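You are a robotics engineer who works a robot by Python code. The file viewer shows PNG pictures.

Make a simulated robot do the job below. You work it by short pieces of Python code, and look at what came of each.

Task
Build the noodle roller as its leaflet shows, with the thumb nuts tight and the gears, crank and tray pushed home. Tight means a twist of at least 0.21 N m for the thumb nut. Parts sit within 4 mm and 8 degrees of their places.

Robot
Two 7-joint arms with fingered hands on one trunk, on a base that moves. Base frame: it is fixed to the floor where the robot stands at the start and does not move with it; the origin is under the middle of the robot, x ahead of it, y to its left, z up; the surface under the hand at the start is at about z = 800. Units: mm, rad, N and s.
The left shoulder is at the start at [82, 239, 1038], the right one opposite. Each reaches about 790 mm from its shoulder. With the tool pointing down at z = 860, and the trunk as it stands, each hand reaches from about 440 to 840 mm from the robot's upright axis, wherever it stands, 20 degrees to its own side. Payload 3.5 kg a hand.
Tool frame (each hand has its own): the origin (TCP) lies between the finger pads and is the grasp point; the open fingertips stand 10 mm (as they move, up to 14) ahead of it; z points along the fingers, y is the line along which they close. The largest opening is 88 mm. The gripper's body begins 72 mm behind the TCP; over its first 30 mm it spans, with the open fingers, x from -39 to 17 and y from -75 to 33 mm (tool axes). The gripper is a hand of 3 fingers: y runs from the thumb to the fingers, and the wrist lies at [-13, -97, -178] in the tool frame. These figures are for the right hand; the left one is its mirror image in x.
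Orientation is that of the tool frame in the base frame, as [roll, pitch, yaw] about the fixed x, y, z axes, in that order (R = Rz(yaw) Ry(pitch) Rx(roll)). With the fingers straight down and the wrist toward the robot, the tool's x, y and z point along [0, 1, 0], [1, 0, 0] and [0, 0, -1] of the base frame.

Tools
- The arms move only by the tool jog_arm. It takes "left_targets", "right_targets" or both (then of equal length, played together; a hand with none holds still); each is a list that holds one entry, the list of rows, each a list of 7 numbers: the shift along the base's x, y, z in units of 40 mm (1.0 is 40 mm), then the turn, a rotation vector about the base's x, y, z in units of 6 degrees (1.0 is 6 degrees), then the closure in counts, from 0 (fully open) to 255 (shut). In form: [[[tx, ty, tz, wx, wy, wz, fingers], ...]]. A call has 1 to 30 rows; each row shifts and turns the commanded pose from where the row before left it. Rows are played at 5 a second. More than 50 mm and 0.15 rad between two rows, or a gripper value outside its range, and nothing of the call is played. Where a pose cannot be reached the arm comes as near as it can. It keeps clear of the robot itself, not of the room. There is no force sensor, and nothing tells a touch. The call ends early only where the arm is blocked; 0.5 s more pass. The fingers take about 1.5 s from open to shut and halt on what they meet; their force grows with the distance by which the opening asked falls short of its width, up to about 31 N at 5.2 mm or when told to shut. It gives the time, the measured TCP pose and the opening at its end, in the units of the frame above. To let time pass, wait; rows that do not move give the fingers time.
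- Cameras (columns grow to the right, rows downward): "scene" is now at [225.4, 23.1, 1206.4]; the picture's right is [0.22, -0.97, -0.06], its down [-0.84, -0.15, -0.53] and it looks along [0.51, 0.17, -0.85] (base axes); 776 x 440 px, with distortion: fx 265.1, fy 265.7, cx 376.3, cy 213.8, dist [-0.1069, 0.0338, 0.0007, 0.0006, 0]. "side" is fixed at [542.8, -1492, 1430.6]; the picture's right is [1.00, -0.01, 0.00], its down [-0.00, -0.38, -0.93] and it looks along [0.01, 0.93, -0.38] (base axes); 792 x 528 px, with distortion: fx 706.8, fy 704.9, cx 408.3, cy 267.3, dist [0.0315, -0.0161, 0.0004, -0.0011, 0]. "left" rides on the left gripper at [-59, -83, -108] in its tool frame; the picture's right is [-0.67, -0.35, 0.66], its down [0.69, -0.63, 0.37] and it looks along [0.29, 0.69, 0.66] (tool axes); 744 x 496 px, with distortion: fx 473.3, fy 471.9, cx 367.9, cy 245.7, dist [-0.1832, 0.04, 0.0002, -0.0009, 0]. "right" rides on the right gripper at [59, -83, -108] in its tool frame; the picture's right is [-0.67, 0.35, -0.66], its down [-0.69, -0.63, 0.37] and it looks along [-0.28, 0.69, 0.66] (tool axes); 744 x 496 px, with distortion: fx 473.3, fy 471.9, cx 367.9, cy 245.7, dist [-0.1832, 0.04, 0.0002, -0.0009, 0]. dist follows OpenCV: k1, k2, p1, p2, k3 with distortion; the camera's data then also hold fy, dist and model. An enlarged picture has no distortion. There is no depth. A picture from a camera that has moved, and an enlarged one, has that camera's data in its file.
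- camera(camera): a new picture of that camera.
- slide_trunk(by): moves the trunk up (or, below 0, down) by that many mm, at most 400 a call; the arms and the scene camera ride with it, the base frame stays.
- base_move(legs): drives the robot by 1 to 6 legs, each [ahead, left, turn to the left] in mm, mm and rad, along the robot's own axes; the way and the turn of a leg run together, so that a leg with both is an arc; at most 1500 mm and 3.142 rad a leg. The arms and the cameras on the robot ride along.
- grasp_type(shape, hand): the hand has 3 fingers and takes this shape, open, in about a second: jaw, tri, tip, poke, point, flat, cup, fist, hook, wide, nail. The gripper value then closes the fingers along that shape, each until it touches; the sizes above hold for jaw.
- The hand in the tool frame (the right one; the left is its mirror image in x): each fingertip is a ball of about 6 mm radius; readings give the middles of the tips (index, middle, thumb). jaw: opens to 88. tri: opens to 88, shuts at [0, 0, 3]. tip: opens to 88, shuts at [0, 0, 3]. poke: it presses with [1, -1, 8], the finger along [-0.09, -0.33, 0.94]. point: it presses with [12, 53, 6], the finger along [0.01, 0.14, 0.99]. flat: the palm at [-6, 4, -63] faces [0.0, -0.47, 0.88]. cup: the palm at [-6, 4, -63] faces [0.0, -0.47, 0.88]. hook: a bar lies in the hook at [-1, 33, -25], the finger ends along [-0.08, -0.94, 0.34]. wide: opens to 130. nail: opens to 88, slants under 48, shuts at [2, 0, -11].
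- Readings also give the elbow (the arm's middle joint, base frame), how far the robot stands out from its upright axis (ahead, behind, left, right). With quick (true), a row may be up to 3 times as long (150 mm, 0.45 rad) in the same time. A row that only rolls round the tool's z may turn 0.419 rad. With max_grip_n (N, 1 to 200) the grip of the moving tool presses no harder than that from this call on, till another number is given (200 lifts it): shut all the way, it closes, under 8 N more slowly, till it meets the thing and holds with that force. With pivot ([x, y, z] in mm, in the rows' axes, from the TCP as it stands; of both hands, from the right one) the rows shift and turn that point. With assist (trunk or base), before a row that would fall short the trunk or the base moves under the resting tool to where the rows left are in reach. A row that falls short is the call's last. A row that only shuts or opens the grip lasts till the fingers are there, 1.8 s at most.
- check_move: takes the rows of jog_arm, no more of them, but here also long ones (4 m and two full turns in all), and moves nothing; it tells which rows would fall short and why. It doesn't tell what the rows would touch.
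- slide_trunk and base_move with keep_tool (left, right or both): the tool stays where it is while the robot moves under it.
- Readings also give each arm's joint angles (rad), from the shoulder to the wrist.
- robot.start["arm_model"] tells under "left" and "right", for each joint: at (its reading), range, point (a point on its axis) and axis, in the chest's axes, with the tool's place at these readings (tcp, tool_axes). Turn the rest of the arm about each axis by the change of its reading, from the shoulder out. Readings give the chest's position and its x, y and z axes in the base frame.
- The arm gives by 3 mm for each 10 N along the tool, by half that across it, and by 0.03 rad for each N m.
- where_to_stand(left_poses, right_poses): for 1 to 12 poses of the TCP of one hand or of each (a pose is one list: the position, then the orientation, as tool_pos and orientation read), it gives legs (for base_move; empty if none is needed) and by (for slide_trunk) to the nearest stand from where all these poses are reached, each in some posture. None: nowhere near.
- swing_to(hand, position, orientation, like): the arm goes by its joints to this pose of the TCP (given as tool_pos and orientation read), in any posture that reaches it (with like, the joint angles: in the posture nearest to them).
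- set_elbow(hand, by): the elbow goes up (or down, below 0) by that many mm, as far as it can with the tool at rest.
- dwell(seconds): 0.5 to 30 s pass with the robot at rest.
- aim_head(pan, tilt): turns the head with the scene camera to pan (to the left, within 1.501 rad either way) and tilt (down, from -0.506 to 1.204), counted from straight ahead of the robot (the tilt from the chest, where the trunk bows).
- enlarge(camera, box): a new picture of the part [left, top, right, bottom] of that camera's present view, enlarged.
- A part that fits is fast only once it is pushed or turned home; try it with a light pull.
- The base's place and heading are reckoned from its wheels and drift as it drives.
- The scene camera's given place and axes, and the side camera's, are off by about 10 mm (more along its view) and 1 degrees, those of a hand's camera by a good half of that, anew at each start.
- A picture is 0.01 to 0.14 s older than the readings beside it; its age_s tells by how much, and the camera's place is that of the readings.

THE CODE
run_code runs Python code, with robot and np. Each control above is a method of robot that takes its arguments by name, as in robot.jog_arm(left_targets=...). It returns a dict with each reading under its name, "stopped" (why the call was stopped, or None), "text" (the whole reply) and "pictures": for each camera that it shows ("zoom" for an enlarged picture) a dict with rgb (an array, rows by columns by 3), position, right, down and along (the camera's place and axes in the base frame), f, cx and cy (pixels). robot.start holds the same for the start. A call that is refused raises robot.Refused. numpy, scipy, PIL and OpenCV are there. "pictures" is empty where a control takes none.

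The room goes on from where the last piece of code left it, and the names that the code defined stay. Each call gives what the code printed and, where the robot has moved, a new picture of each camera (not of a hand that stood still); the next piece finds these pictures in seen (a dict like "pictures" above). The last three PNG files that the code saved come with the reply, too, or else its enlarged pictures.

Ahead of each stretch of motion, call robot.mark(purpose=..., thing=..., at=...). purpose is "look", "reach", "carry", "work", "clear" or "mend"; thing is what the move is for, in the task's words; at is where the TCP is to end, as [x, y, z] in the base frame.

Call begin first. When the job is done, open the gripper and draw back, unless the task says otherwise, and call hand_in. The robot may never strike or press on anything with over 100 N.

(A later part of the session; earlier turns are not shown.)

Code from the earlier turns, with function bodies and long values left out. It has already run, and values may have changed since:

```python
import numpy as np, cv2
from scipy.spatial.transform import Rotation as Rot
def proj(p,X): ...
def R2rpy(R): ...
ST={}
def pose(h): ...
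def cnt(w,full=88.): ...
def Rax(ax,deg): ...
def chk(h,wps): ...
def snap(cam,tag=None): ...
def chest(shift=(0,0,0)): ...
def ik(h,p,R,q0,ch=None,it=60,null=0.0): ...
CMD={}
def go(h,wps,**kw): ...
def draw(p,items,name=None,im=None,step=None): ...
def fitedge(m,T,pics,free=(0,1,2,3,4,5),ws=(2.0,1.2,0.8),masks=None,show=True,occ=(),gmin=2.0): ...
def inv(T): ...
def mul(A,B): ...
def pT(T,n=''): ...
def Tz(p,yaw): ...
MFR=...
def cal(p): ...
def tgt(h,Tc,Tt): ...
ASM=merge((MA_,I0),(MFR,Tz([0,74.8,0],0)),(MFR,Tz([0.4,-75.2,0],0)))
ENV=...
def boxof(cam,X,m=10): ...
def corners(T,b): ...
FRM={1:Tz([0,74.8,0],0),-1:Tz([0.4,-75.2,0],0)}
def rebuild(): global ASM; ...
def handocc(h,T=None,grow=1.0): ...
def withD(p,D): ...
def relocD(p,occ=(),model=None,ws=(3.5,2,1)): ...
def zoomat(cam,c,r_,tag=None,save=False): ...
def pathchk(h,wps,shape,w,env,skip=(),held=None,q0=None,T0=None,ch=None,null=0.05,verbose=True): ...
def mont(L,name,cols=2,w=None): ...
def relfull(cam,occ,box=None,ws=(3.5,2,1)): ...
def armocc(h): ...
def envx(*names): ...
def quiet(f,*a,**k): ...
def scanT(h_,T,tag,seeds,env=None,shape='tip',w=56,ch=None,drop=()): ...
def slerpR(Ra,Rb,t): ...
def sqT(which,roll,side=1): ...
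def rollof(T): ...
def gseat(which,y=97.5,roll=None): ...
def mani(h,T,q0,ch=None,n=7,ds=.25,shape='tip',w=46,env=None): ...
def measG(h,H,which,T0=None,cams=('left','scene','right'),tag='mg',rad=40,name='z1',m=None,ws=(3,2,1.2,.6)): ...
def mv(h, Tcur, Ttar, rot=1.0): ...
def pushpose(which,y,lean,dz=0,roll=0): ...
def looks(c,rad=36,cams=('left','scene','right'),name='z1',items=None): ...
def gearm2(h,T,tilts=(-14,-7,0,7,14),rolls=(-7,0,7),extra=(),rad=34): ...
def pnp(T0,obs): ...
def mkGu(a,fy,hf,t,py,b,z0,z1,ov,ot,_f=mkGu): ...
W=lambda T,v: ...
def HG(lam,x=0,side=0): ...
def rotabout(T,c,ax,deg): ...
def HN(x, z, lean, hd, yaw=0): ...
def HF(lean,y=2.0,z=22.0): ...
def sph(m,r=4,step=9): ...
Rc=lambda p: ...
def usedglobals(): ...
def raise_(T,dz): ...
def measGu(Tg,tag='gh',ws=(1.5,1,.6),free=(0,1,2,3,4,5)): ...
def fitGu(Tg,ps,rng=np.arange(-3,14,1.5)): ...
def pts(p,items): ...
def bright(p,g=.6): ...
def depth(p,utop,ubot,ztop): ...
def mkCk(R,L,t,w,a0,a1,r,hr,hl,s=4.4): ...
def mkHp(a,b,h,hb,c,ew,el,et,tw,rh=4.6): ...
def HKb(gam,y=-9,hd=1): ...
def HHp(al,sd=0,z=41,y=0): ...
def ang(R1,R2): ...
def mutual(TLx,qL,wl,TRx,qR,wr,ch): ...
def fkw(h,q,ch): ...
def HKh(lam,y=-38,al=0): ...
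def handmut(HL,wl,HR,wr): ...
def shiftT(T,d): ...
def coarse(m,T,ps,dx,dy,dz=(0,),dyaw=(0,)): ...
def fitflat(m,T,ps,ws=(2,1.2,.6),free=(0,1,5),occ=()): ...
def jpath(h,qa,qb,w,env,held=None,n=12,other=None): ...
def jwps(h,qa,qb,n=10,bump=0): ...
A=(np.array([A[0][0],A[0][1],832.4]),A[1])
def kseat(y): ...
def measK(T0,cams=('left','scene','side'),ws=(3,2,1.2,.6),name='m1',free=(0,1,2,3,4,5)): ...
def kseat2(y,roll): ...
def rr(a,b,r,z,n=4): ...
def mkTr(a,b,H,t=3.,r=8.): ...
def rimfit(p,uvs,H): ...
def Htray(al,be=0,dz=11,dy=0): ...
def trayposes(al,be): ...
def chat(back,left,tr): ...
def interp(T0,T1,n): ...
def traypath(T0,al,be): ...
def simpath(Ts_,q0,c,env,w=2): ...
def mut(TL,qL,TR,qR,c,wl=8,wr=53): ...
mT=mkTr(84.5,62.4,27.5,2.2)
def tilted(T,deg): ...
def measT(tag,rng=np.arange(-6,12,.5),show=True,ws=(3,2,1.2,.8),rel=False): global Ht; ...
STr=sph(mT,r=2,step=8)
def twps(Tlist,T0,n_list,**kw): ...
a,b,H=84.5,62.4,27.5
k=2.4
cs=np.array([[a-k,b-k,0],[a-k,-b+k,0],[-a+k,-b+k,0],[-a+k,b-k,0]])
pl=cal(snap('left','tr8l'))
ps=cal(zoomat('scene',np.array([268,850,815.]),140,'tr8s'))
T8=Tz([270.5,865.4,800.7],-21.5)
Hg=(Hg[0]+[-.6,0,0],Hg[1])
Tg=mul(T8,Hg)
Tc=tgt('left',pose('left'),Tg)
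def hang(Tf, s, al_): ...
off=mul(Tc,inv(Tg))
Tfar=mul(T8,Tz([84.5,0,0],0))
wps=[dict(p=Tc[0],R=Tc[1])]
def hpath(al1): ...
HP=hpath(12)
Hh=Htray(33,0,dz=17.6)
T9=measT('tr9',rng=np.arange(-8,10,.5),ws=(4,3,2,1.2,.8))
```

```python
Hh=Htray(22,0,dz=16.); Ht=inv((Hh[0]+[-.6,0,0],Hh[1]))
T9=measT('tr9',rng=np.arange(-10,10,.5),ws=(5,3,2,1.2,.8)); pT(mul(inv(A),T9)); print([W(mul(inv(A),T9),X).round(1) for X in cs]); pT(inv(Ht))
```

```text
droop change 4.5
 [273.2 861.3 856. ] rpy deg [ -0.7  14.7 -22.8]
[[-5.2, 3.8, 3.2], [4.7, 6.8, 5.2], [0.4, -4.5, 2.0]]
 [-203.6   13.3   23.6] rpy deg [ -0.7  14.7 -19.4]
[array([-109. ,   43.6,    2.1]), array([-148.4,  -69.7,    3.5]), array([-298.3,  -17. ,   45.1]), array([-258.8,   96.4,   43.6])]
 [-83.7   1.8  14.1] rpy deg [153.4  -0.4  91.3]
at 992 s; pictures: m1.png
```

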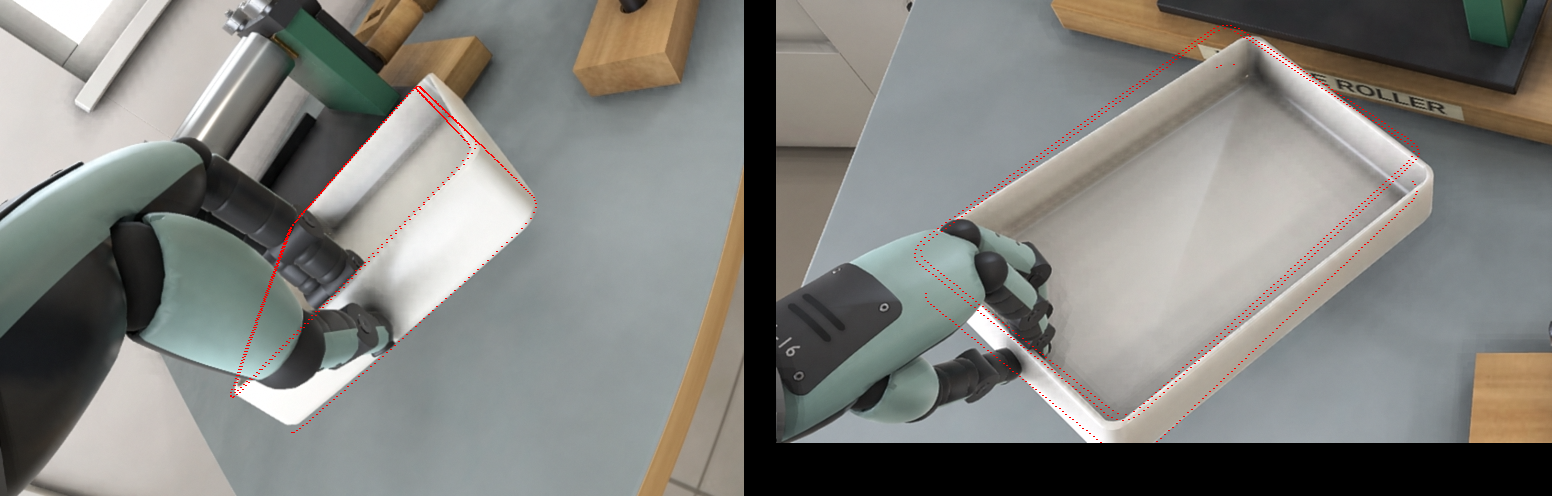

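```python
def swivel(T,pitch,yaw,roll):
    piv=W(T,[-83.4,0,12]); R=T[1]@Rax([0,0,1],yaw)@Rax([0,1,0],pitch)@Rax([1,0,0],roll)@T[1].T; return (piv+R@(T[0]-piv),R@T[1])
def dtmap(p):
    g=cv2.GaussianBlur(cv2.cvtColor(p['rgb'],cv2.COLOR_RGB2GRAY),(0,0),1.2); e=cv2.Canny(g,12,30); return np.minimum(cv2.distanceTransform(255-e,cv2.DIST_L2,3),9)
def measT(tag,span=(10,10,6),rel=False,ws=(2.5,1.5,1,.7),rad=125):
    global Ht,pl,ps
    ho=handocc('left'); ao=[armocc('left'),armocc('right')]; T0=mul(pose('left'),Ht); pl=cal(snap('left',tag+'l')); ps=cal(zoomat('scene',T0[0]+[0,0,10],rad,tag+'s'))
    occ=[ho,(ASM,A)]+ao[:1]
    if rel:
        pl=withD(pl,relocD(pl,[ho,(mT,T0)],ws=(6,3.5,2,1))); ps=withD(ps,relfull('scene',ao+[ho,(mT,T0)],boxof('scene',corners(A,(-95,95,-150,150,-30,135)))))
    D_=[]
    for p in (pl,ps):
        X,_=mT.samples((p['position']-T0[0])@T0[1],5); Wx=X@T0[1].T+T0[0]; ok=np.ones(len(X),bool)
        for om,(ot,oR) in occ: ok&=om.vis((Wx-ot)@oR,(p['position']-ot)@oR)
        D_.append((p,X[ok],dtmap(p)))
    def cost(x):
        T=swivel(T0,*x); c=0
        for p,X,d in D_:
            u=proj(p,X@T[1].T+T[0]).astype(int); c+=d[u[:,1].clip(0,d.shape[0]-1),u[:,0].clip(0,d.shape[1]-1)].mean()
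        return c
    G=[(i,j,k_) for i in np.arange(-span[0],span[0]+.1,1.25) for j in np.arange(-span[1],span[1]+.1,1.25) for k_ in np.arange(-span[2],span[2]+.1,2)]
    x=min(G,key=cost); print('search',x,round(cost(x),2))
    T=fitedge(mT,swivel(T0,*x),[pl,ps],ws=ws,occ=occ,show=True); Ht=mul(inv(pose('left')),T); TA=mul(inv(A),T); pT(TA); pT(inv(Ht)); print([W(TA,X).round(1) for X in cs],ST['left_fingertips'])
    mont([draw(pl,[(mT,T)]),draw(ps,[(mT,T)])],'m1'); return T
T9=measT('tr9')
```

```text
search (np.float64(0.0), np.float64(-3.75), np.float64(0.0)) 2.32
  edges: ['tr9l n380 in0.76', 'tr9s n430 in0.33']
 [-205.2    7.7   23.8] rpy deg [ -2.6  14.7 -23.7]
 [-84.4   1.3  13.7] rpy deg [153.2  -1.2  95.5]
[array([-109.1,   30.9,    0.3]), array([-156. ,  -79.4,    5.6]), array([-301.4,  -15.5,   47.3]), array([-254.5,   94.8,   42. ])] [[-5.2, 3.8, 3.2], [4.7, 6.8, 5.2], [0.4, -4.5, 2.0]]
at 992 s; pictures: m1.png
```

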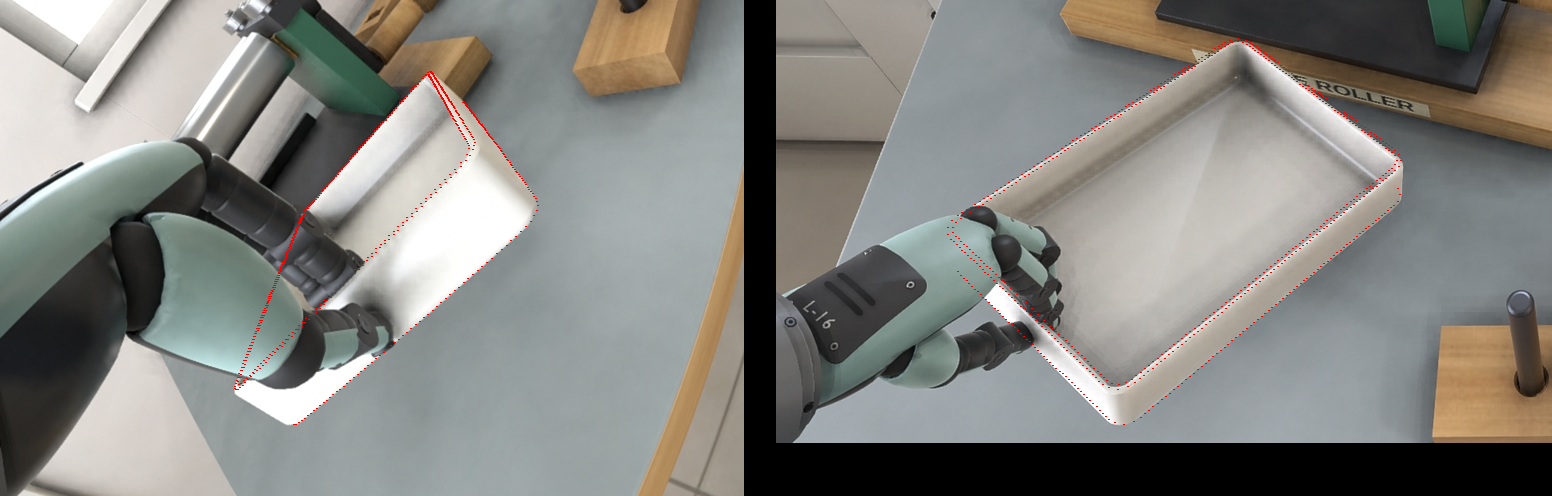

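```python
def trayA(xf,zf,s,yaw=0,roll=0,y=0):
    return mul(mul(mul(A,Tz([xf,y,zf],yaw)),(np.zeros(3),Rax([0,1,0],s)@Rax([1,0,0],roll))),Tz([-84.5,0,0],0))
Ta=(T9[0]+[0,0,12],T9[1]); Tb_=trayA(-106,18,14.7,-4,-1.5); Tc_=trayA(-81,14,14.7,0,-1)
wps=twps([Ta,Tb_,Tc_],T9,[1,2,1],v=7,w=.045)
pathchk('left',wps,'jaw',2,envx('tray'),held=(STr,mul(inv(CMD['left']),T9)))
r=go('left',wps)
T10=measT('tr10',rel=True)
```

```text
wp 0 [203. 894. 902.] (91.4, 'table', 'ttip') (25.6, 'asm', 'part') m 0.33 e 0 [ 0.68  1.46 -1.63  2.18  2.42  0.53 -1.45] [ -41. 1106. 1263.]
  wp 1 [207. 880. 904.] (92.4, 'table', 'ttip') (24.9, 'asm', 'part') m 0.26 e 0 [ 0.71  1.4  -1.67  2.25  2.47  0.84 -1.57] [ -26. 1102. 1250.]
  wp 2 [212. 865. 905.] (94.2, 'table', 'ttip') (24.4, 'asm', 'part') m 0.21 e 0 [ 0.71  1.3  -1.66  2.3   2.48  1.16 -1.66] [  -8. 1095. 1227.]
  wp 3 [236. 853. 901.] (91.1, 'table', 'ttip') (13.2, 'asm', 'part') m 0.23 e 0 [ 0.75  1.19 -1.65  2.26  2.53  1.29 -1.71] [  17. 1083. 1209.]
left p [235.  852.9 901.9] y [0.977 0.024 0.212] z [ 0.211  0.035 -0.977] w 0.0 q [ 0.71  1.2  -1.6   2.28  2.51  1.3  -1.74] elb [  10. 1084. 1202.]
t 995.1 base [-56.7, 569.7, 0.188] chest [-77.5, 564.5, 1291.7]
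   left meas-cmd [-0.9  0.3  0.6] [ 0.12 -0.26 -0.34]
search (np.float64(1.25), np.float64(0.0), np.float64(2.0)) 2.97
  edges: ['tr10l n382 in0.74', 'tr10s n372 in0.74']
 [-164.4    1.    32.9] rpy deg [ 0.4 15.7 -1.3]
 [-83.9   0.1  14.5] rpy deg [152.2   0.5  96.7]
[array([-84. ,  59.3,  11.1]), array([-86.8, -60.7,  10.3]), array([-244.9,  -57.2,   54.7]), array([-242. ,   62.8,   55.5])] [[-5.2, 3.8, 3.2], [6.6, 5.7, 4.3], [1.2, -4.7, 1.7]]
at 995 s; pictures: scene, left, side, m1.png
```

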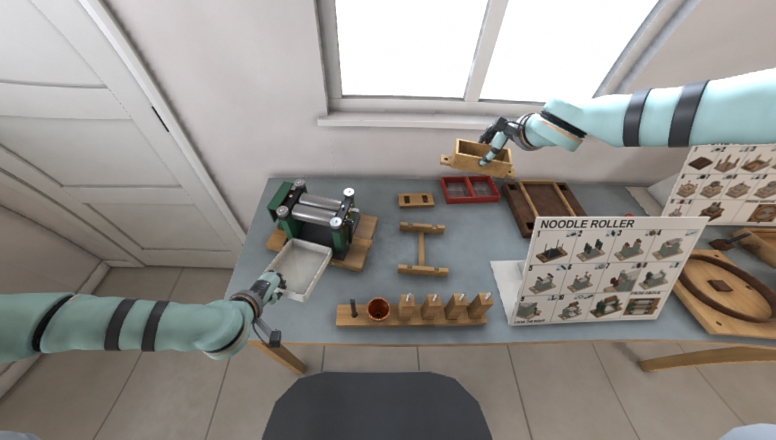

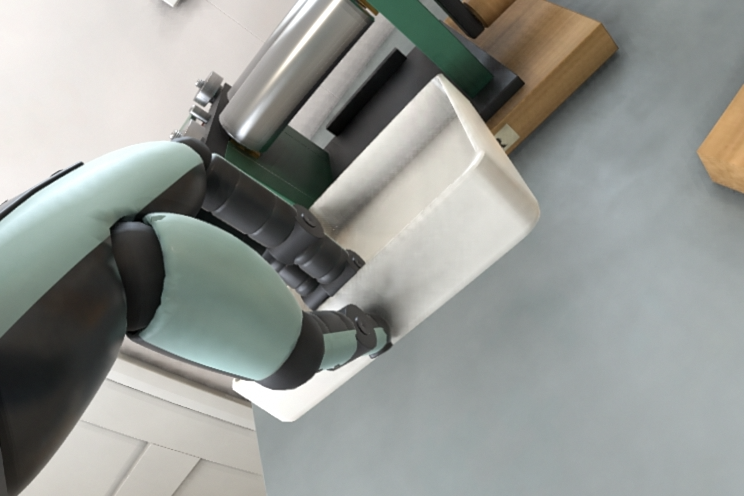

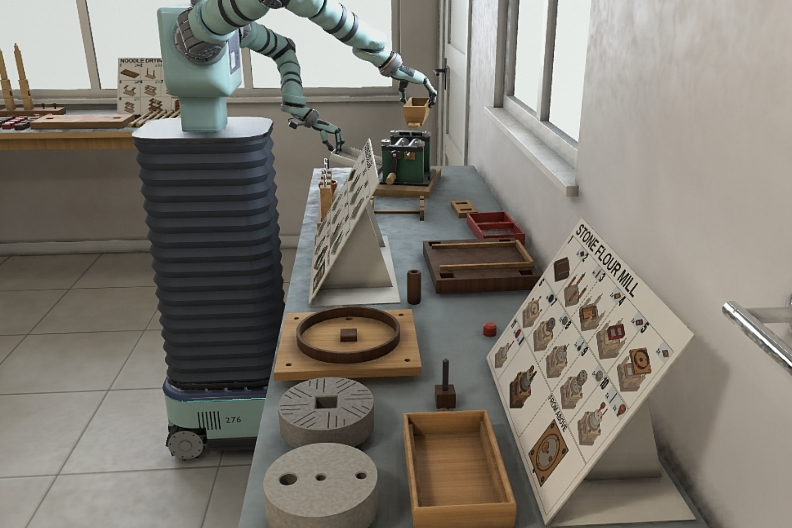

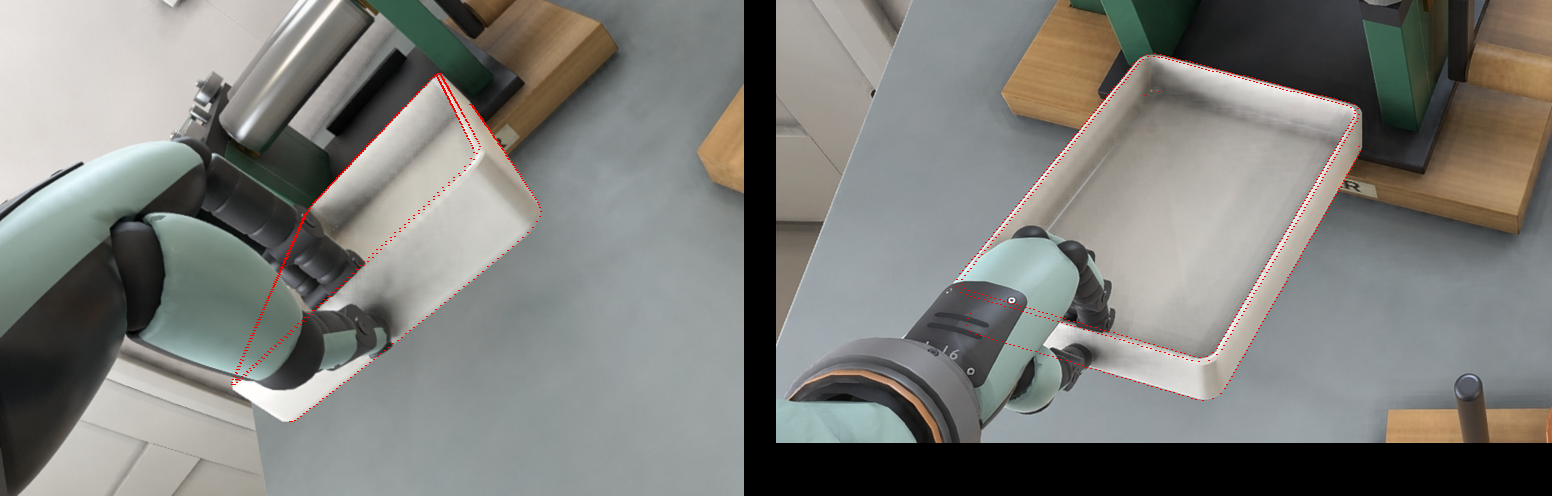

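```python
wps=twps([trayA(-74,9,15.5,-.3,0,.6),trayA(-52,4,15,0,0,.6),trayA(-38,-1.5,11,0,0,.3),trayA(-5,-2,4.5,0,0,0)],T10,[1,1,1,1],v=5,w=.035); wps[-1].update(v=7)
r=go('left',wps)
T11=measT('tr11',rel=True,span=(6,5,4))
```

```text
left p [287.7 831.8 863.5] y [0.923 0.042 0.383] z [ 0.383  0.002 -0.924] w 0.0 q [ 0.64  1.   -1.55  1.97  2.31  1.19 -1.56] elb [  24. 1054. 1155.]
t 998.8 base [-56.8, 569.5, 0.188] chest [-87.5, 558.2, 1291.6]
   left meas-cmd [-17.6 -14.    5.9] [-0.64  0.5  -1.35]
search (np.float64(-2.25), np.float64(-5.0), np.float64(0.0)) 10.23
  edges: ['tr11l n194 in0.58', 'tr11s n179 in0.35']
 [-104.6  -25.3   12. ] rpy deg [-1.8  2.3 -7.2]
 [-84.1  -0.8  15.7] rpy deg [154.8  -0.5 102.8]
[array([-15.8,  23.9,   6.7]), array([-30.7, -95.1,  10.6]), array([-193.4,  -74.6,   17.3]), array([-178.6,   44.4,   13.4])] [[-2.6, -13.6, -5.9], [7.3, -5.6, -2.3], [-22.1, -20.1, 3.3]]
at 999 s; pictures: scene, right, left, side, m1.png
```

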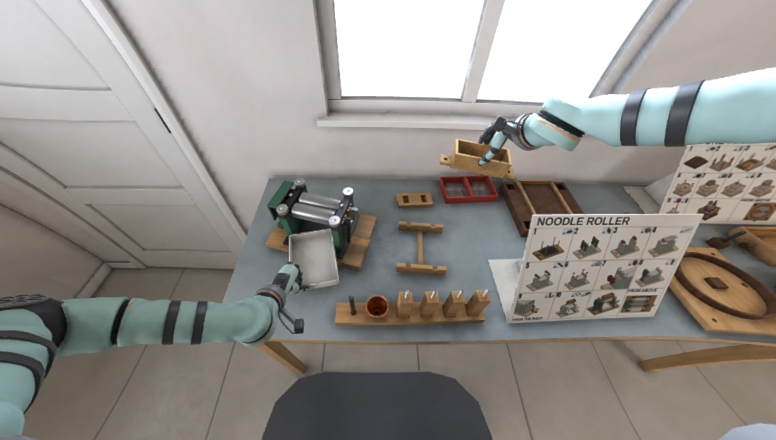

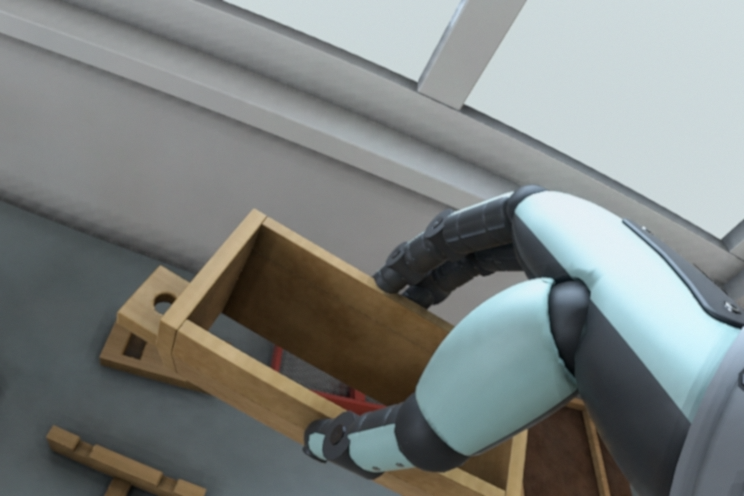

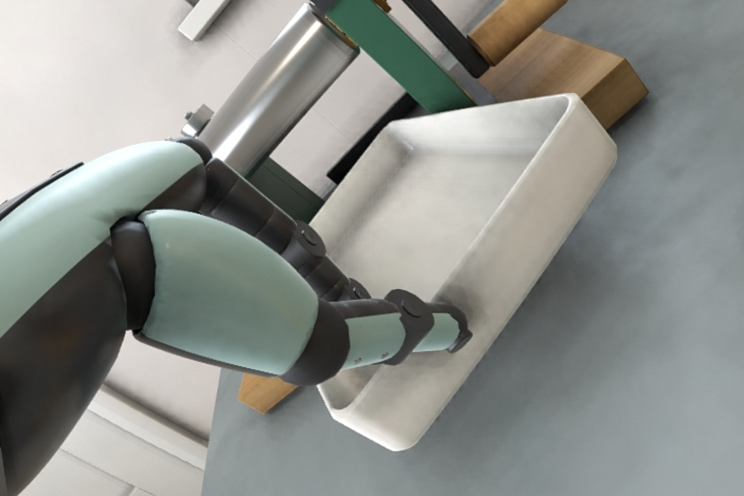

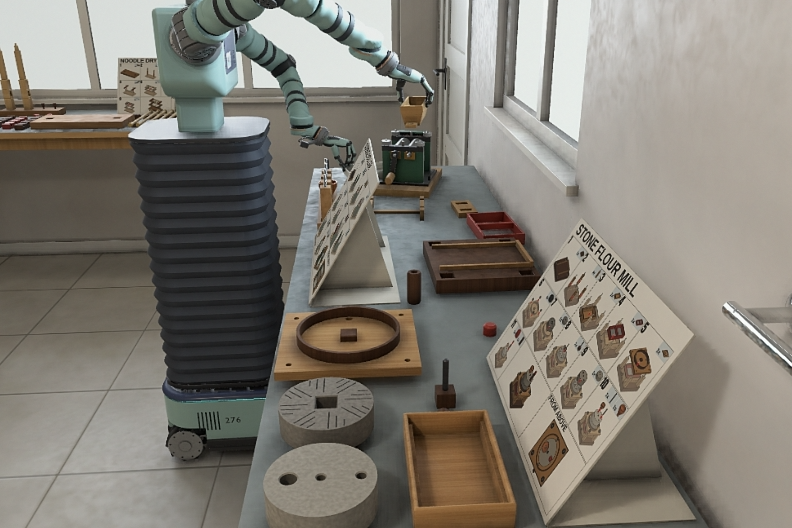

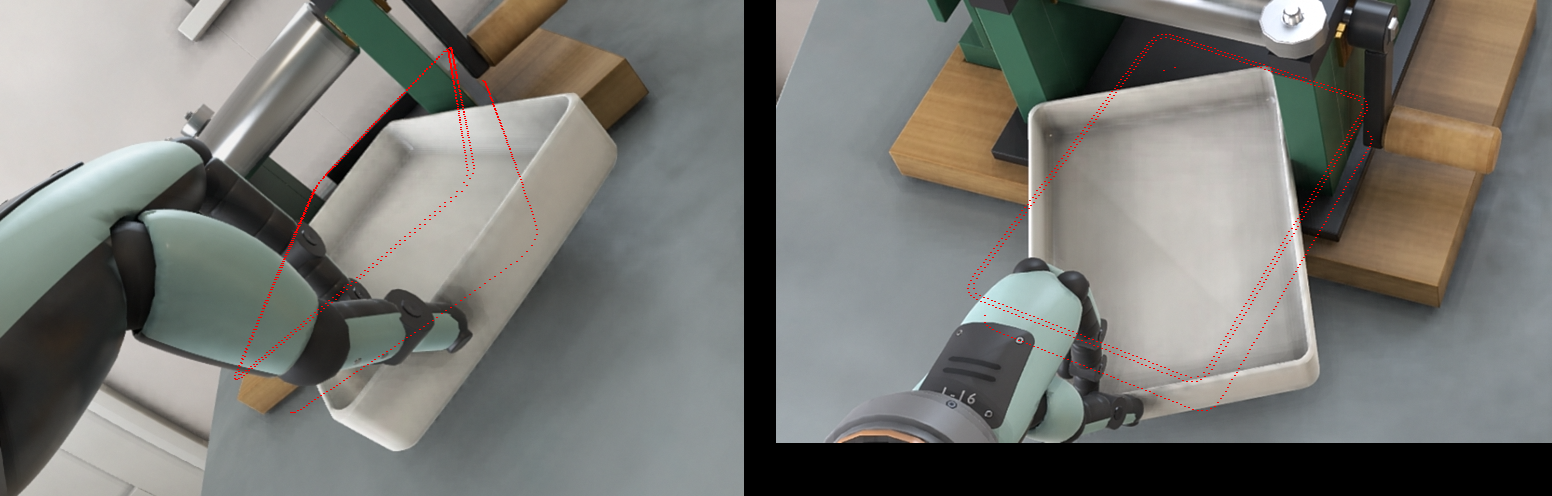

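```python
print(r['stopped']); print(CMD['left'][0],pose('left')[0])
ho=handocc('left'); ao=[armocc('left'),armocc('right')]
pl=cal(snap('left','tr12l')); ps=cal(zoomat('scene',W(A,[-110,0,15]),135,'tr12s'))
Dl=relocD(pl,[ho],ws=(6,3.5,2,1)); Ds=relfull('scene',ao+[ho],boxof('scene',corners(A,(-95,95,-150,150,-30,135))))
print('left cam corr',mul(Dl,A)[0]-A[0],R2rpy(Dl[1])*57.3); print('scene corr',mul(Ds,A)[0]-A[0],R2rpy(Ds[1])*57.3)
pl=withD(pl,Dl); ps=withD(ps,Ds); mont([draw(pl,[(ASM,A)]),draw(ps,[(ASM,A)]),pl,ps],'m1')
```

```text
None
[305.311 845.805 857.63 ] [287.7 831.8 863.5]
left cam corr [-1.847  0.35  -0.393] [-0.008  0.04   0.95 ]
scene corr [-1.894 -1.48   0.496] [-0.211  0.115  0.567]
at 999 s; pictures: m1.png
```

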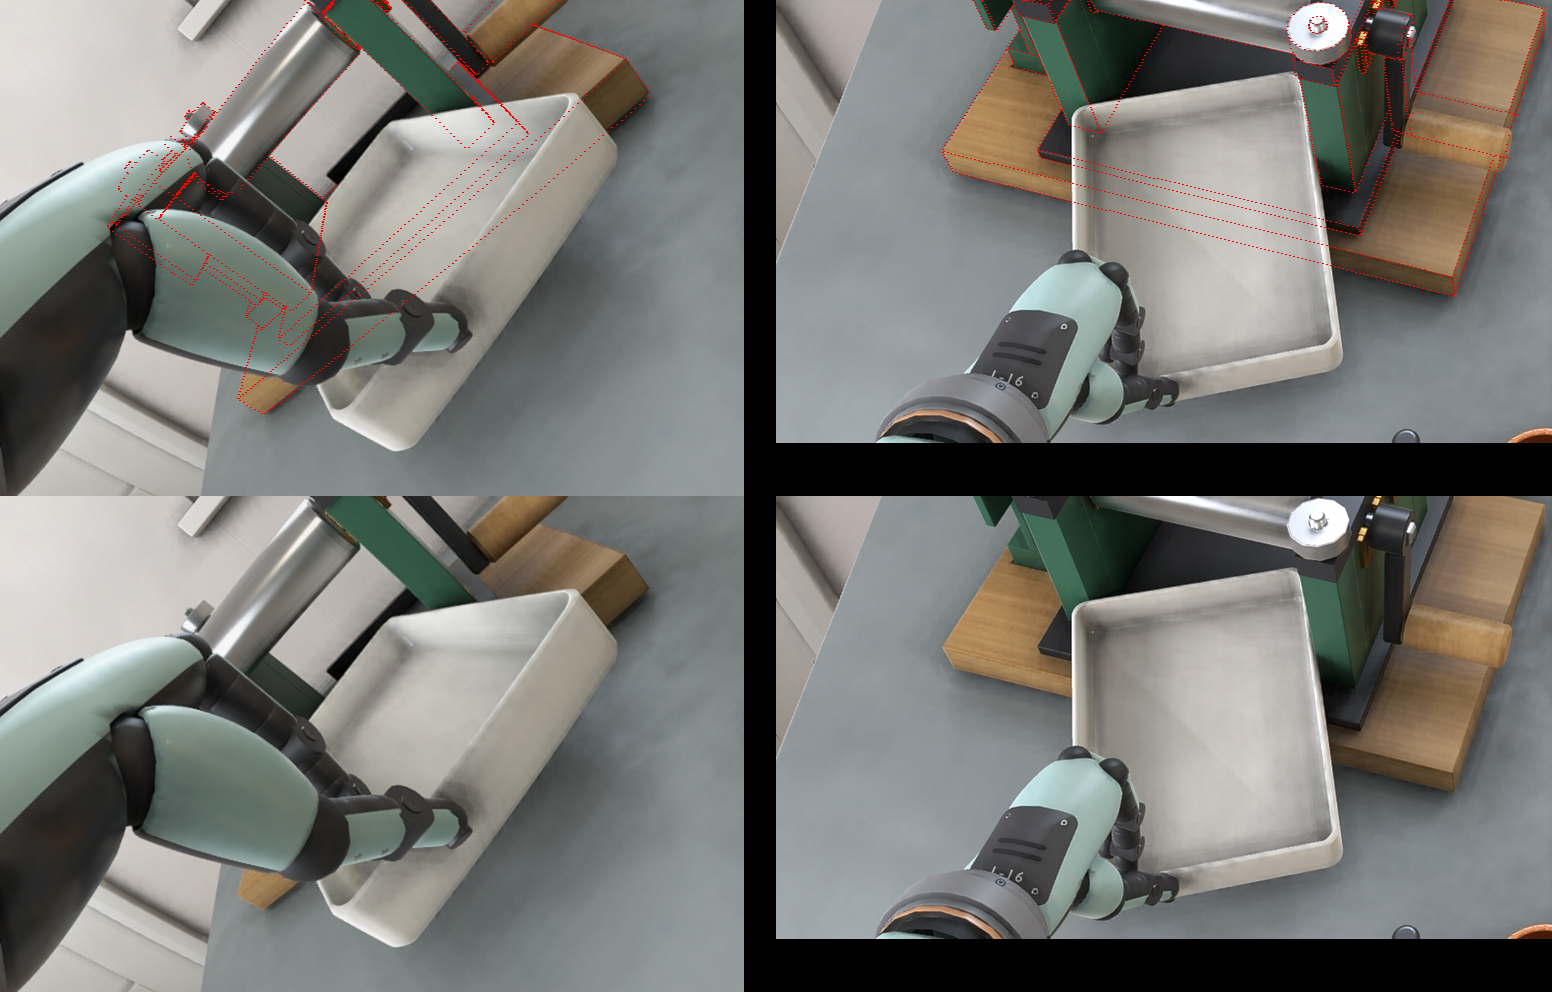

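```python
uvs=[(1298-776,72),(1330-776,341),(1074-776,110)]; Xs2=[[a-k,-b+k,H],[-a+k,-b+k,H],[a-k,b-k,H]]
Xl2=[[a-k,-b+k,H],[-a+k,-b+k,H],[-a+k,-b+k,0],[-a+k,b-k,0]]; uvl=[(390,121),(575,94),(617,150),(403,450)]
T12=pnp(mul(A,Tz([-115,-15,8],28)),[(ps,Xs2,uvs,1),(pl,Xl2,uvl,1)])
T12=fitedge(mT,T12,[pl,ps],ws=(2.5,1.5,1,.7),occ=[ho,(ASM,A)]); TA=mul(inv(A),T12); pT(TA); print([W(TA,X).round(1) for X in cs])
Hx=mul(inv(T12),pose('left')); pT(Hx); print([W(Hx,t).round(1) for t in ST['left_fingertips']]); pT(mul(inv(A),pose('left'))); pT(mul(inv(A),CMD['left']))
mont([draw(pl,[(mT,T12)]),draw(ps,[(mT,T12)])],'m1'); print(MFR.boxes,FRM)
```

```text
res 3.7
  edges: ['tr12l n322 in0.58', 'tr12s n388 in0.45']
 [-116.3  -21.4    1.8] rpy deg [ 0.2 -0.1 27.8]
[array([-71.6,  69.9,   2.2]), array([-15.7, -36.2,   1.7]), array([-161. , -112.8,    1.5]), array([-216.9,   -6.6,    2. ])]
 [-60.   38.7  29.2] rpy deg [157.5   1.   67.9]
[array([-74.7,  41.9,  29.5]), array([-62.9,  47.8,  29. ]), array([-84.4,  24.6,  18.8])]
 [-187.4  -15.2   31.1] rpy deg [157.5   0.8  95.6]
 [-170.7   -0.2   25.2] rpy deg [157.    0.2  97. ]
[array([-65. ,  65. , -10. ,  10. ,   0. ,  76.6]), array([-65.  , -35.75, -10.  ,  10.  ,   0.  , 100.  ]), array([ 35.75,  65.  , -10.  ,  10.  ,   0.  , 100.  ]), array([ -9.75,   9.75, -10.  ,  10.  ,   0.  , 100.  ])] {1: (array([-0.175, 74.519,  0.   ]), array([[ 1.   ,  0.009,  0.   ],
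       [-0.009,  1.   ,  0.   ],
       [ 0.   ,  0.   ,  1.   ]])), -1: (array([  0.545, -75.166,   0.   ]), array([[ 1.   , -0.005,  0.   ],
       [ 0.005,  1.   ,  0.   ],
       [ 0.   ,  0.   ,  1.   ]]))}
at 999 s; pictures: m1.png
```

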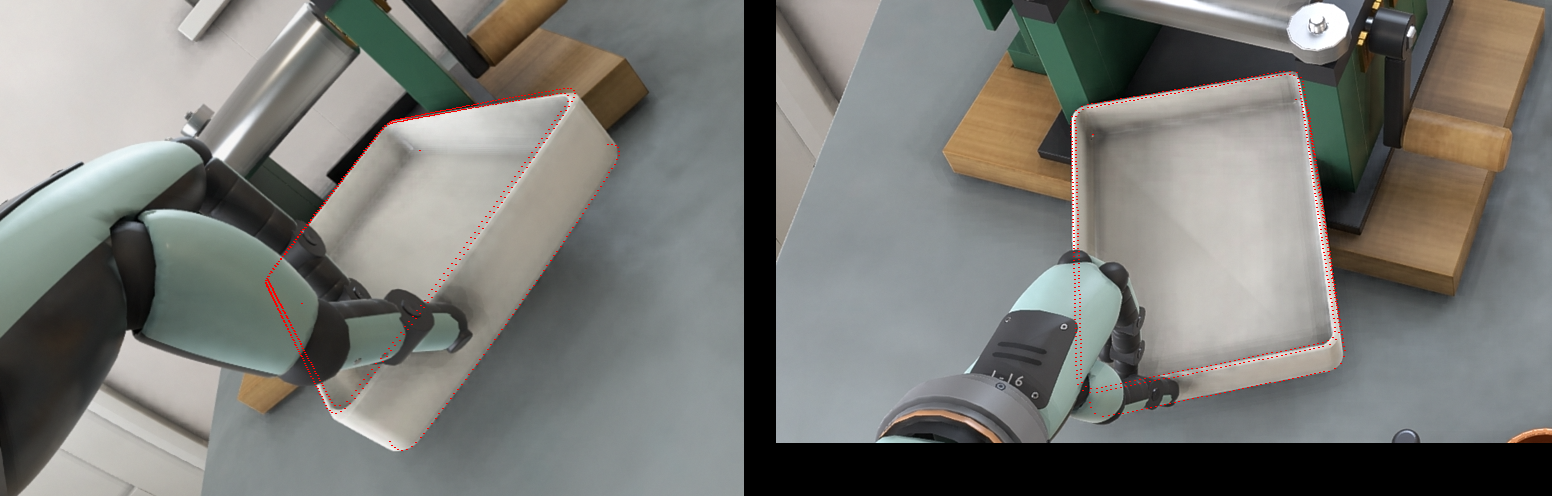

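```python
hA=mul(inv(A),mul(Dl,pose('left'))); Hx=mul(inv(T12),mul(Dl,pose('left'))); print([W(Hx,t).round(1) for t in ST['left_fingertips']])
th=W(Hx,ST['left_fingertips'][2])
Pf=W(inv(Dl),W(T12,[-84,th[1],th[2]+2.])); print(W(inv(A),Pf))
p0=CMD['left'][0]; p1=p0+(Pf-p0)*.6; p1[2]=Pf[2]-1
robot.mark(purpose='mend',thing='tray',at=[float(x) for x in Pf])
r=go('left',[dict(p=p0+(p1-p0)*.45+[0,0,-1.5],v=7),dict(p=p1,g=cnt(12),v=5)])
def lookT(tag,T0,ws=(3,2,1.2,.7),span=None):
    global pl,ps,Dl,Ds
    ho=handocc('left'); ao=[armocc('left'),armocc('right')]
    pl=cal(snap('left',tag+'l')); ps=cal(zoomat('scene',T0[0]+[0,0,12],135,tag+'s'))
    Dl=relocD(pl,[ho,(mT,T0)],ws=(6,3.5,2,1)); Ds=relfull('scene',ao+[ho,(mT,T0)],boxof('scene',corners(A,(-95,95,-150,150,-30,135)))); pl=withD(pl,Dl); ps=withD(ps,Ds)
    occ=[ho,(ASM,A)]+ao[:1]; D_=[]
    for p in (pl,ps):
        X,_=mT.samples((p['position']-T0[0])@T0[1],5); Wx=X@T0[1].T+T0[0]; ok=np.ones(len(X),bool)
        for om,(ot,oR) in occ: ok&=om.vis((Wx-ot)@oR,(p['position']-ot)@oR)
        D_.append((p,X[ok],dtmap(p)))
    mk=lambda x:(T0[0]+A[1]@x[:3],T0[1]@Rot.from_rotvec(np.radians(x[3:])).as_matrix())
    def cost(x):
        T=mk(x); c=0
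        for p,X,d in D_:
            u=proj(p,X@T[1].T+T[0]).astype(int); c+=d[u[:,1].clip(0,d.shape[0]-1),u[:,0].clip(0,d.shape[1]-1)].mean()
        return c
    from scipy.optimize import differential_evolution
    sp=span or (8,8,5,4,5,6); s_=differential_evolution(cost,[(-v,v) for v in sp],seed=1,maxiter=60,popsize=14,tol=1e-3,polish=False); print('search',s_.x.round(1),round(s_.fun,2))
    T=fitedge(mT,mk(s_.x),[pl,ps],ws=ws[1:],occ=occ); TA=mul(inv(A),T); pT(TA); print('corners',[W(TA,X).round(1) for X in [[a,b,0],[a,-b,0],[-a,-b,0],[-a,b,0]]])
    Hx=mul(inv(T),mul(Dl,pose('left'))); pT(Hx); print('tips',[W(Hx,t).round(1) for t in ST['left_fingertips']],ST['left_fingertips']); print('corr',mul(Dl,A)[0]-A[0],(R2rpy(Dl[1])*57.3).round(2))
    mont([draw(pl,[(mT,T)]),draw(ps,[(mT,T)])],'m1'); return T
T13=lookT('tr13',T12)
```

```text
[array([-77.5,  39.9,  29.2]), array([-65.7,  45.9,  28.7]), array([-86.9,  22.4,  18.6])]
[-199.629  -37.65    22.927]
left p [285.1 824.6 856.1] y [0.917 0.059 0.394] z [ 0.393  0.02  -0.919] w 11.2 q [ 0.6   0.96 -1.55  1.98  2.23  1.29 -1.6 ] elb [  23. 1050. 1142.]
t 1000.5 base [-56.6, 569.7, 0.188] chest [-78.3, 565.3, 1291.5]
   left meas-cmd [-1.5  0.2  1.8] [-0.08 -0.16 -0.02]
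search [-2.2  0.2  3.9 -3.7 -1.6  2.4] 5.78
  edges: ['tr13l n208 in0.39', 'tr13s n334 in0.65']
 [-117.5  -20.7    5. ] rpy deg [-3.8 -1.9 30.4]
corners [array([-76.1,  75.8,   3.6]), array([-13.3, -31.7,  11.8]), array([-158.9, -117.2,    6.3]), array([-221.8,   -9.7,   -1.8])]
 [-66.5  33.   22.8] rpy deg [160.1  -2.6  67.1]
tips [array([-59.7,  24.5,  22.7]), array([-53.5,  37.4,  23.7]), array([-80.8,  33.7,  14.4])] [[-5.2, 9.0, 3.1], [9.1, 9.8, 3.0], [-5.3, -15.5, 3.1]]
corr [-3.537 -0.298 -0.657] [0.1  0.11 0.56]
at 1000 s; pictures: scene, right, left, side, m1.png
```

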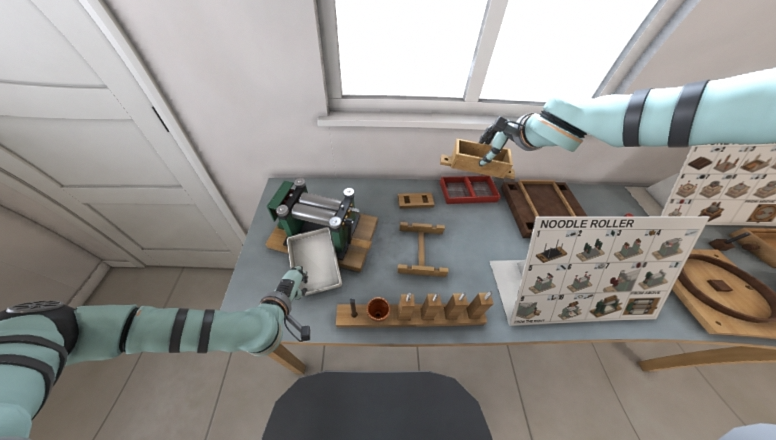

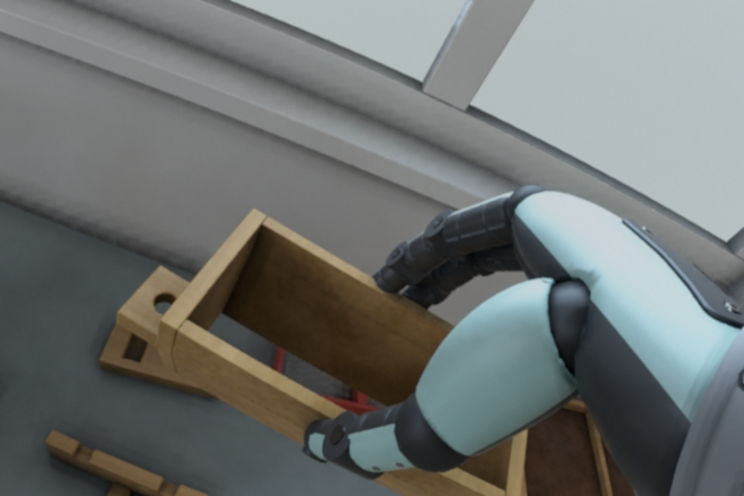

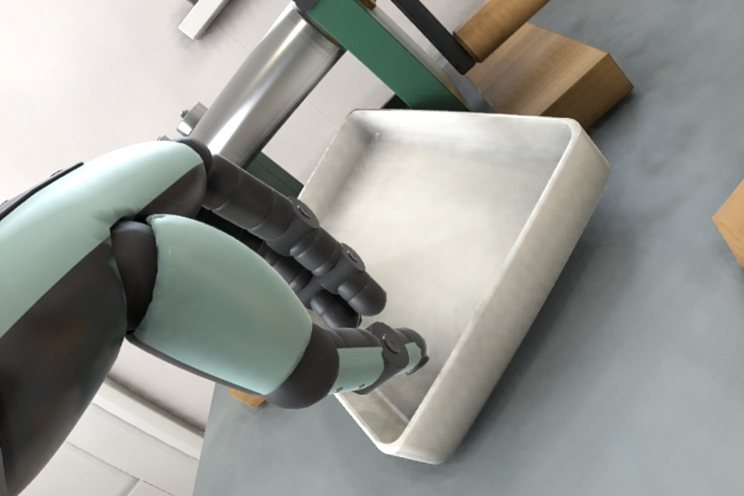

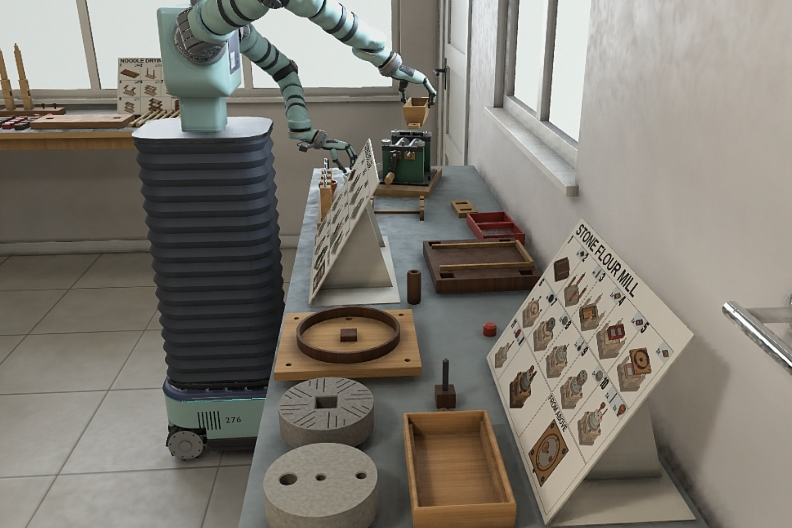

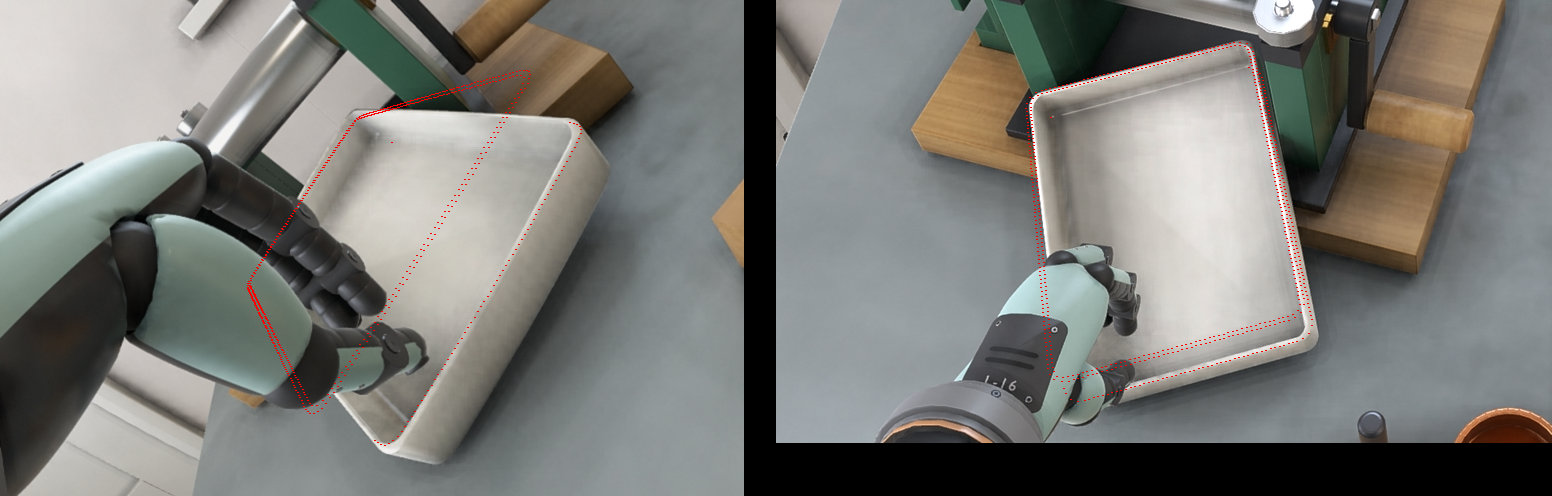

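```python
piv=W(A,[-84.5,0,0]); Rt=Rax(A[1][:,1],-13); T0=(piv+Rt@(T12[0]-[0,0,1.8]-piv),Rt@T12[1])
T13=lookT('tr13',T0,span=(8,8,4,4,4,5))
```

```text
search [ 2.6  0.7  0.8 -1.  -1.5  1.7] 2.29
  edges: ['tr13l n318 in0.53', 'tr13s n370 in0.78']
 [-112.8  -20.4   -6.1] rpy deg [ -7.3 -12.8  30.2]
corners [array([-71.3,  75.5,   4.8]), array([-11.9, -33.2,  20.3]), array([-154.3, -116.2,  -17. ]), array([-213.7,   -7.5,  -32.5])]
 [-63.3  30.4  49. ] rpy deg [171.5  -1.7  67.9]
tips [array([-56.5,  22.2,  47.1]), array([-50.4,  35.1,  47.7]), array([-79. ,  31.3,  43.4])] [[-5.2, 9.0, 3.1], [9.1, 9.8, 3.0], [-5.3, -15.5, 3.1]]
corr [-3.685 -0.356 -0.636] [0.12 0.14 0.53]
at 1000 s; pictures: m1.png
```

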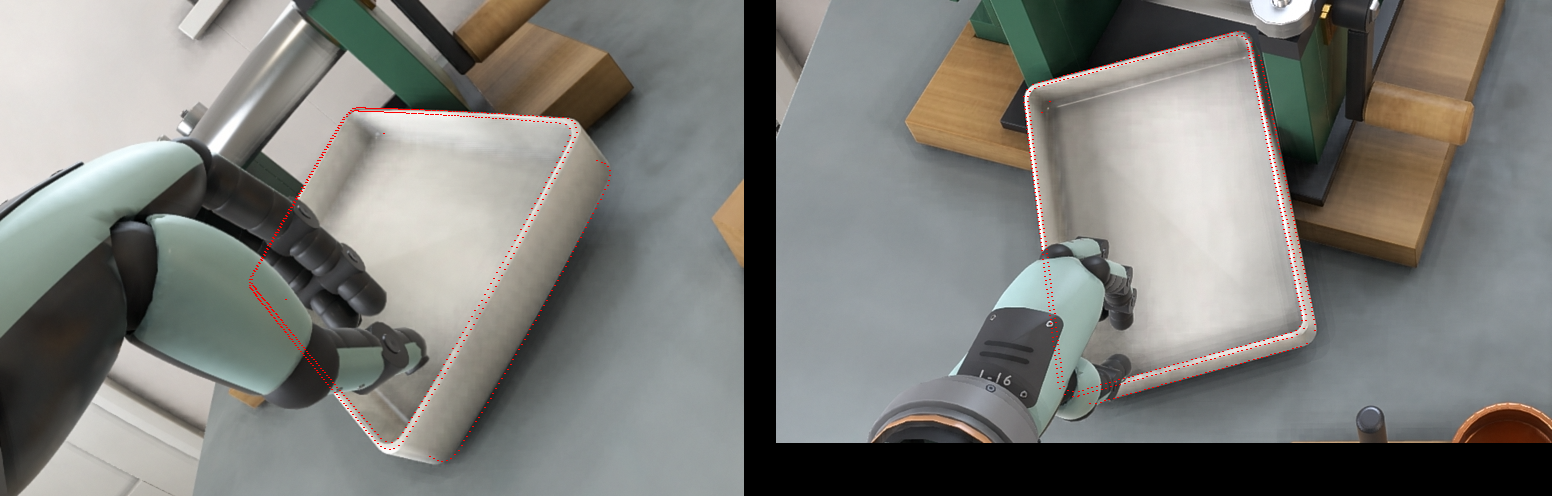

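```python
T13=mul(inv(Dl),T13); An=mul(inv(Dl),A); A_before=A
A=Tz([An[0][0],An[0][1],832.4],np.degrees(R2rpy(An[1])[2])); rebuild(); iA=inv(A); pT(A); pT(mul(iA,T13)); ENV['tray']=(mT,T13)
E_=np.array([-65,-65.5])
def trayE(psi,d,s=-2.,gap=0.):
    c,sn=np.cos(np.radians(psi)),np.sin(np.radians(psi)); C=E_+d*np.array([c,sn])+gap*np.array([-sn,c]); ctr=C-84.5*np.array([c,sn])+62.4*np.array([-sn,c])
    T=Tz([ctr[0],ctr[1],0],psi); piv=np.array([-84.5,0,0]); R=Rax([0,1,0],s); return mul(A,(piv+R@(T[0]-piv),R@T[1]))
def handR(al_,head): return A[1]@Rax([0,0,1],head)@Htray(al_)[1]
yg=8.
Pg=W(T13,[-83.8,yg,14.])
for head in (6,12,18):
    scanT('left',(Pg,handR(23,head)),'head %d'%head,[ST['left_joint angles']],envx('tray'),'jaw',24)
Rg=handR(23,12); pT(mul(inv(T13),(Pg,Rg)))
up_=T13[1][:,2]
wps=[dict(p=Pg+up_*30,R=Rg,g=cnt(26)),dict(p=Pg)]
pathchk('left',wps,'jaw',24,ENV)
seq=[(29,56,-9,10),(24,47,-4,6),(18,34,-2,2),(13,23,-2,-1),(10,17,-2,-2)]
w2=[dict(p=W(trayE(psi,d,s),[-83.8,yg,14.5]),R=handR(23,hd)) for psi,d,s,hd in seq]
pathchk('left',wps+w2,'jaw',2,envx('tray')); print(quiet(chk,'left',wps+w2)['text'][:100])
```

```text
[479.5 836.3 832.4] rpy deg [ 0.   0.  -3.9]
 [-112.8  -20.4   -5.8] rpy deg [ -7.5 -12.8  30.3]
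head 6 m0.67 [ 0.5  0.8 -1.5  1.8  2.2  1.2 -1.6] el [  14. 1019. 1097.] table:ttip:5 spindle:cam:49 asm:mtip:67
head 12 m0.68 [ 0.5  0.8 -1.4  1.8  2.2  1.3 -1.7] el [   9. 1008. 1084.] table:ttip:5 spindle:cam:37 asm:mtip:68
head 18 m0.69 [ 0.4  0.7 -1.4  1.8  2.1  1.5 -1.8] el [   4.  996. 1071.] table:ttip:5 spindle:cam:25 asm:mtip:70
 [-83.8   8.   14. ] rpy deg [171.5  -3.2  72.2]
  wp 0 [278. 795. 850.] (9.1, 'tray', 'ttip')  m 0.55 e 0 [ 0.57  0.84 -1.53  1.96  2.19  1.47 -1.71] [  28. 1023. 1109.]
  wp 1 [285. 795. 821.] (4.6, 'table', 'ttip')  m 0.62 e 0 [ 0.55  0.78 -1.53  1.83  2.18  1.4  -1.64] [  29. 1010. 1096.]
  wp 0 [278. 795. 850.] (33.6, 'table', 'ttip')  m 0.55 e 0 [ 0.57  0.84 -1.53  1.96  2.19  1.47 -1.71] [  28. 1023. 1109.]
  wp 1 [285. 795. 821.] (4.6, 'table', 'ttip')  m 0.62 e 0 [ 0.55  0.78 -1.53  1.83  2.18  1.4  -1.64] [  29. 1010. 1096.]
  wp 2 [278. 792. 829.] (13.1, 'table', 'ttip')  m 0.63 e 0 [ 0.54  0.81 -1.53  1.88  2.17  1.39 -1.66] [  25. 1017. 1101.]
  wp 3 [271. 800. 838.] (22.5, 'table', 'ttip')  m 0.58 e 0 [ 0.55  0.88 -1.55  1.94  2.18  1.3  -1.63] [  19. 1033. 1116.]
  wp 4 [262. 811. 842.] (26.4, 'table', 'ttip')  m 0.55 e 0 [ 0.55  0.95 -1.56  1.97  2.17  1.2  -1.58] [  10. 1047. 1130.]
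  wp 5 [255. 822. 842.] (26.1, 'table', 'ttip')  m 0.54 e 0 [ 0.55  1.01 -1.58  1.97  2.14  1.11 -1.52] [   2. 1056. 1141.]
  wp 6 [252. 829. 842.] (26.0, 'table', 'ttip')  m 0.54 e 0 [ 0.54  1.04 -1.58  1.97  2.13  1.07 -1.48] [  -2. 1061. 1147.]
every row is in reach
left fingertips at the last pose, as now bent (base frame): [[261.0, 824.0, 84
at 1000 s; pictures: scene, side
```

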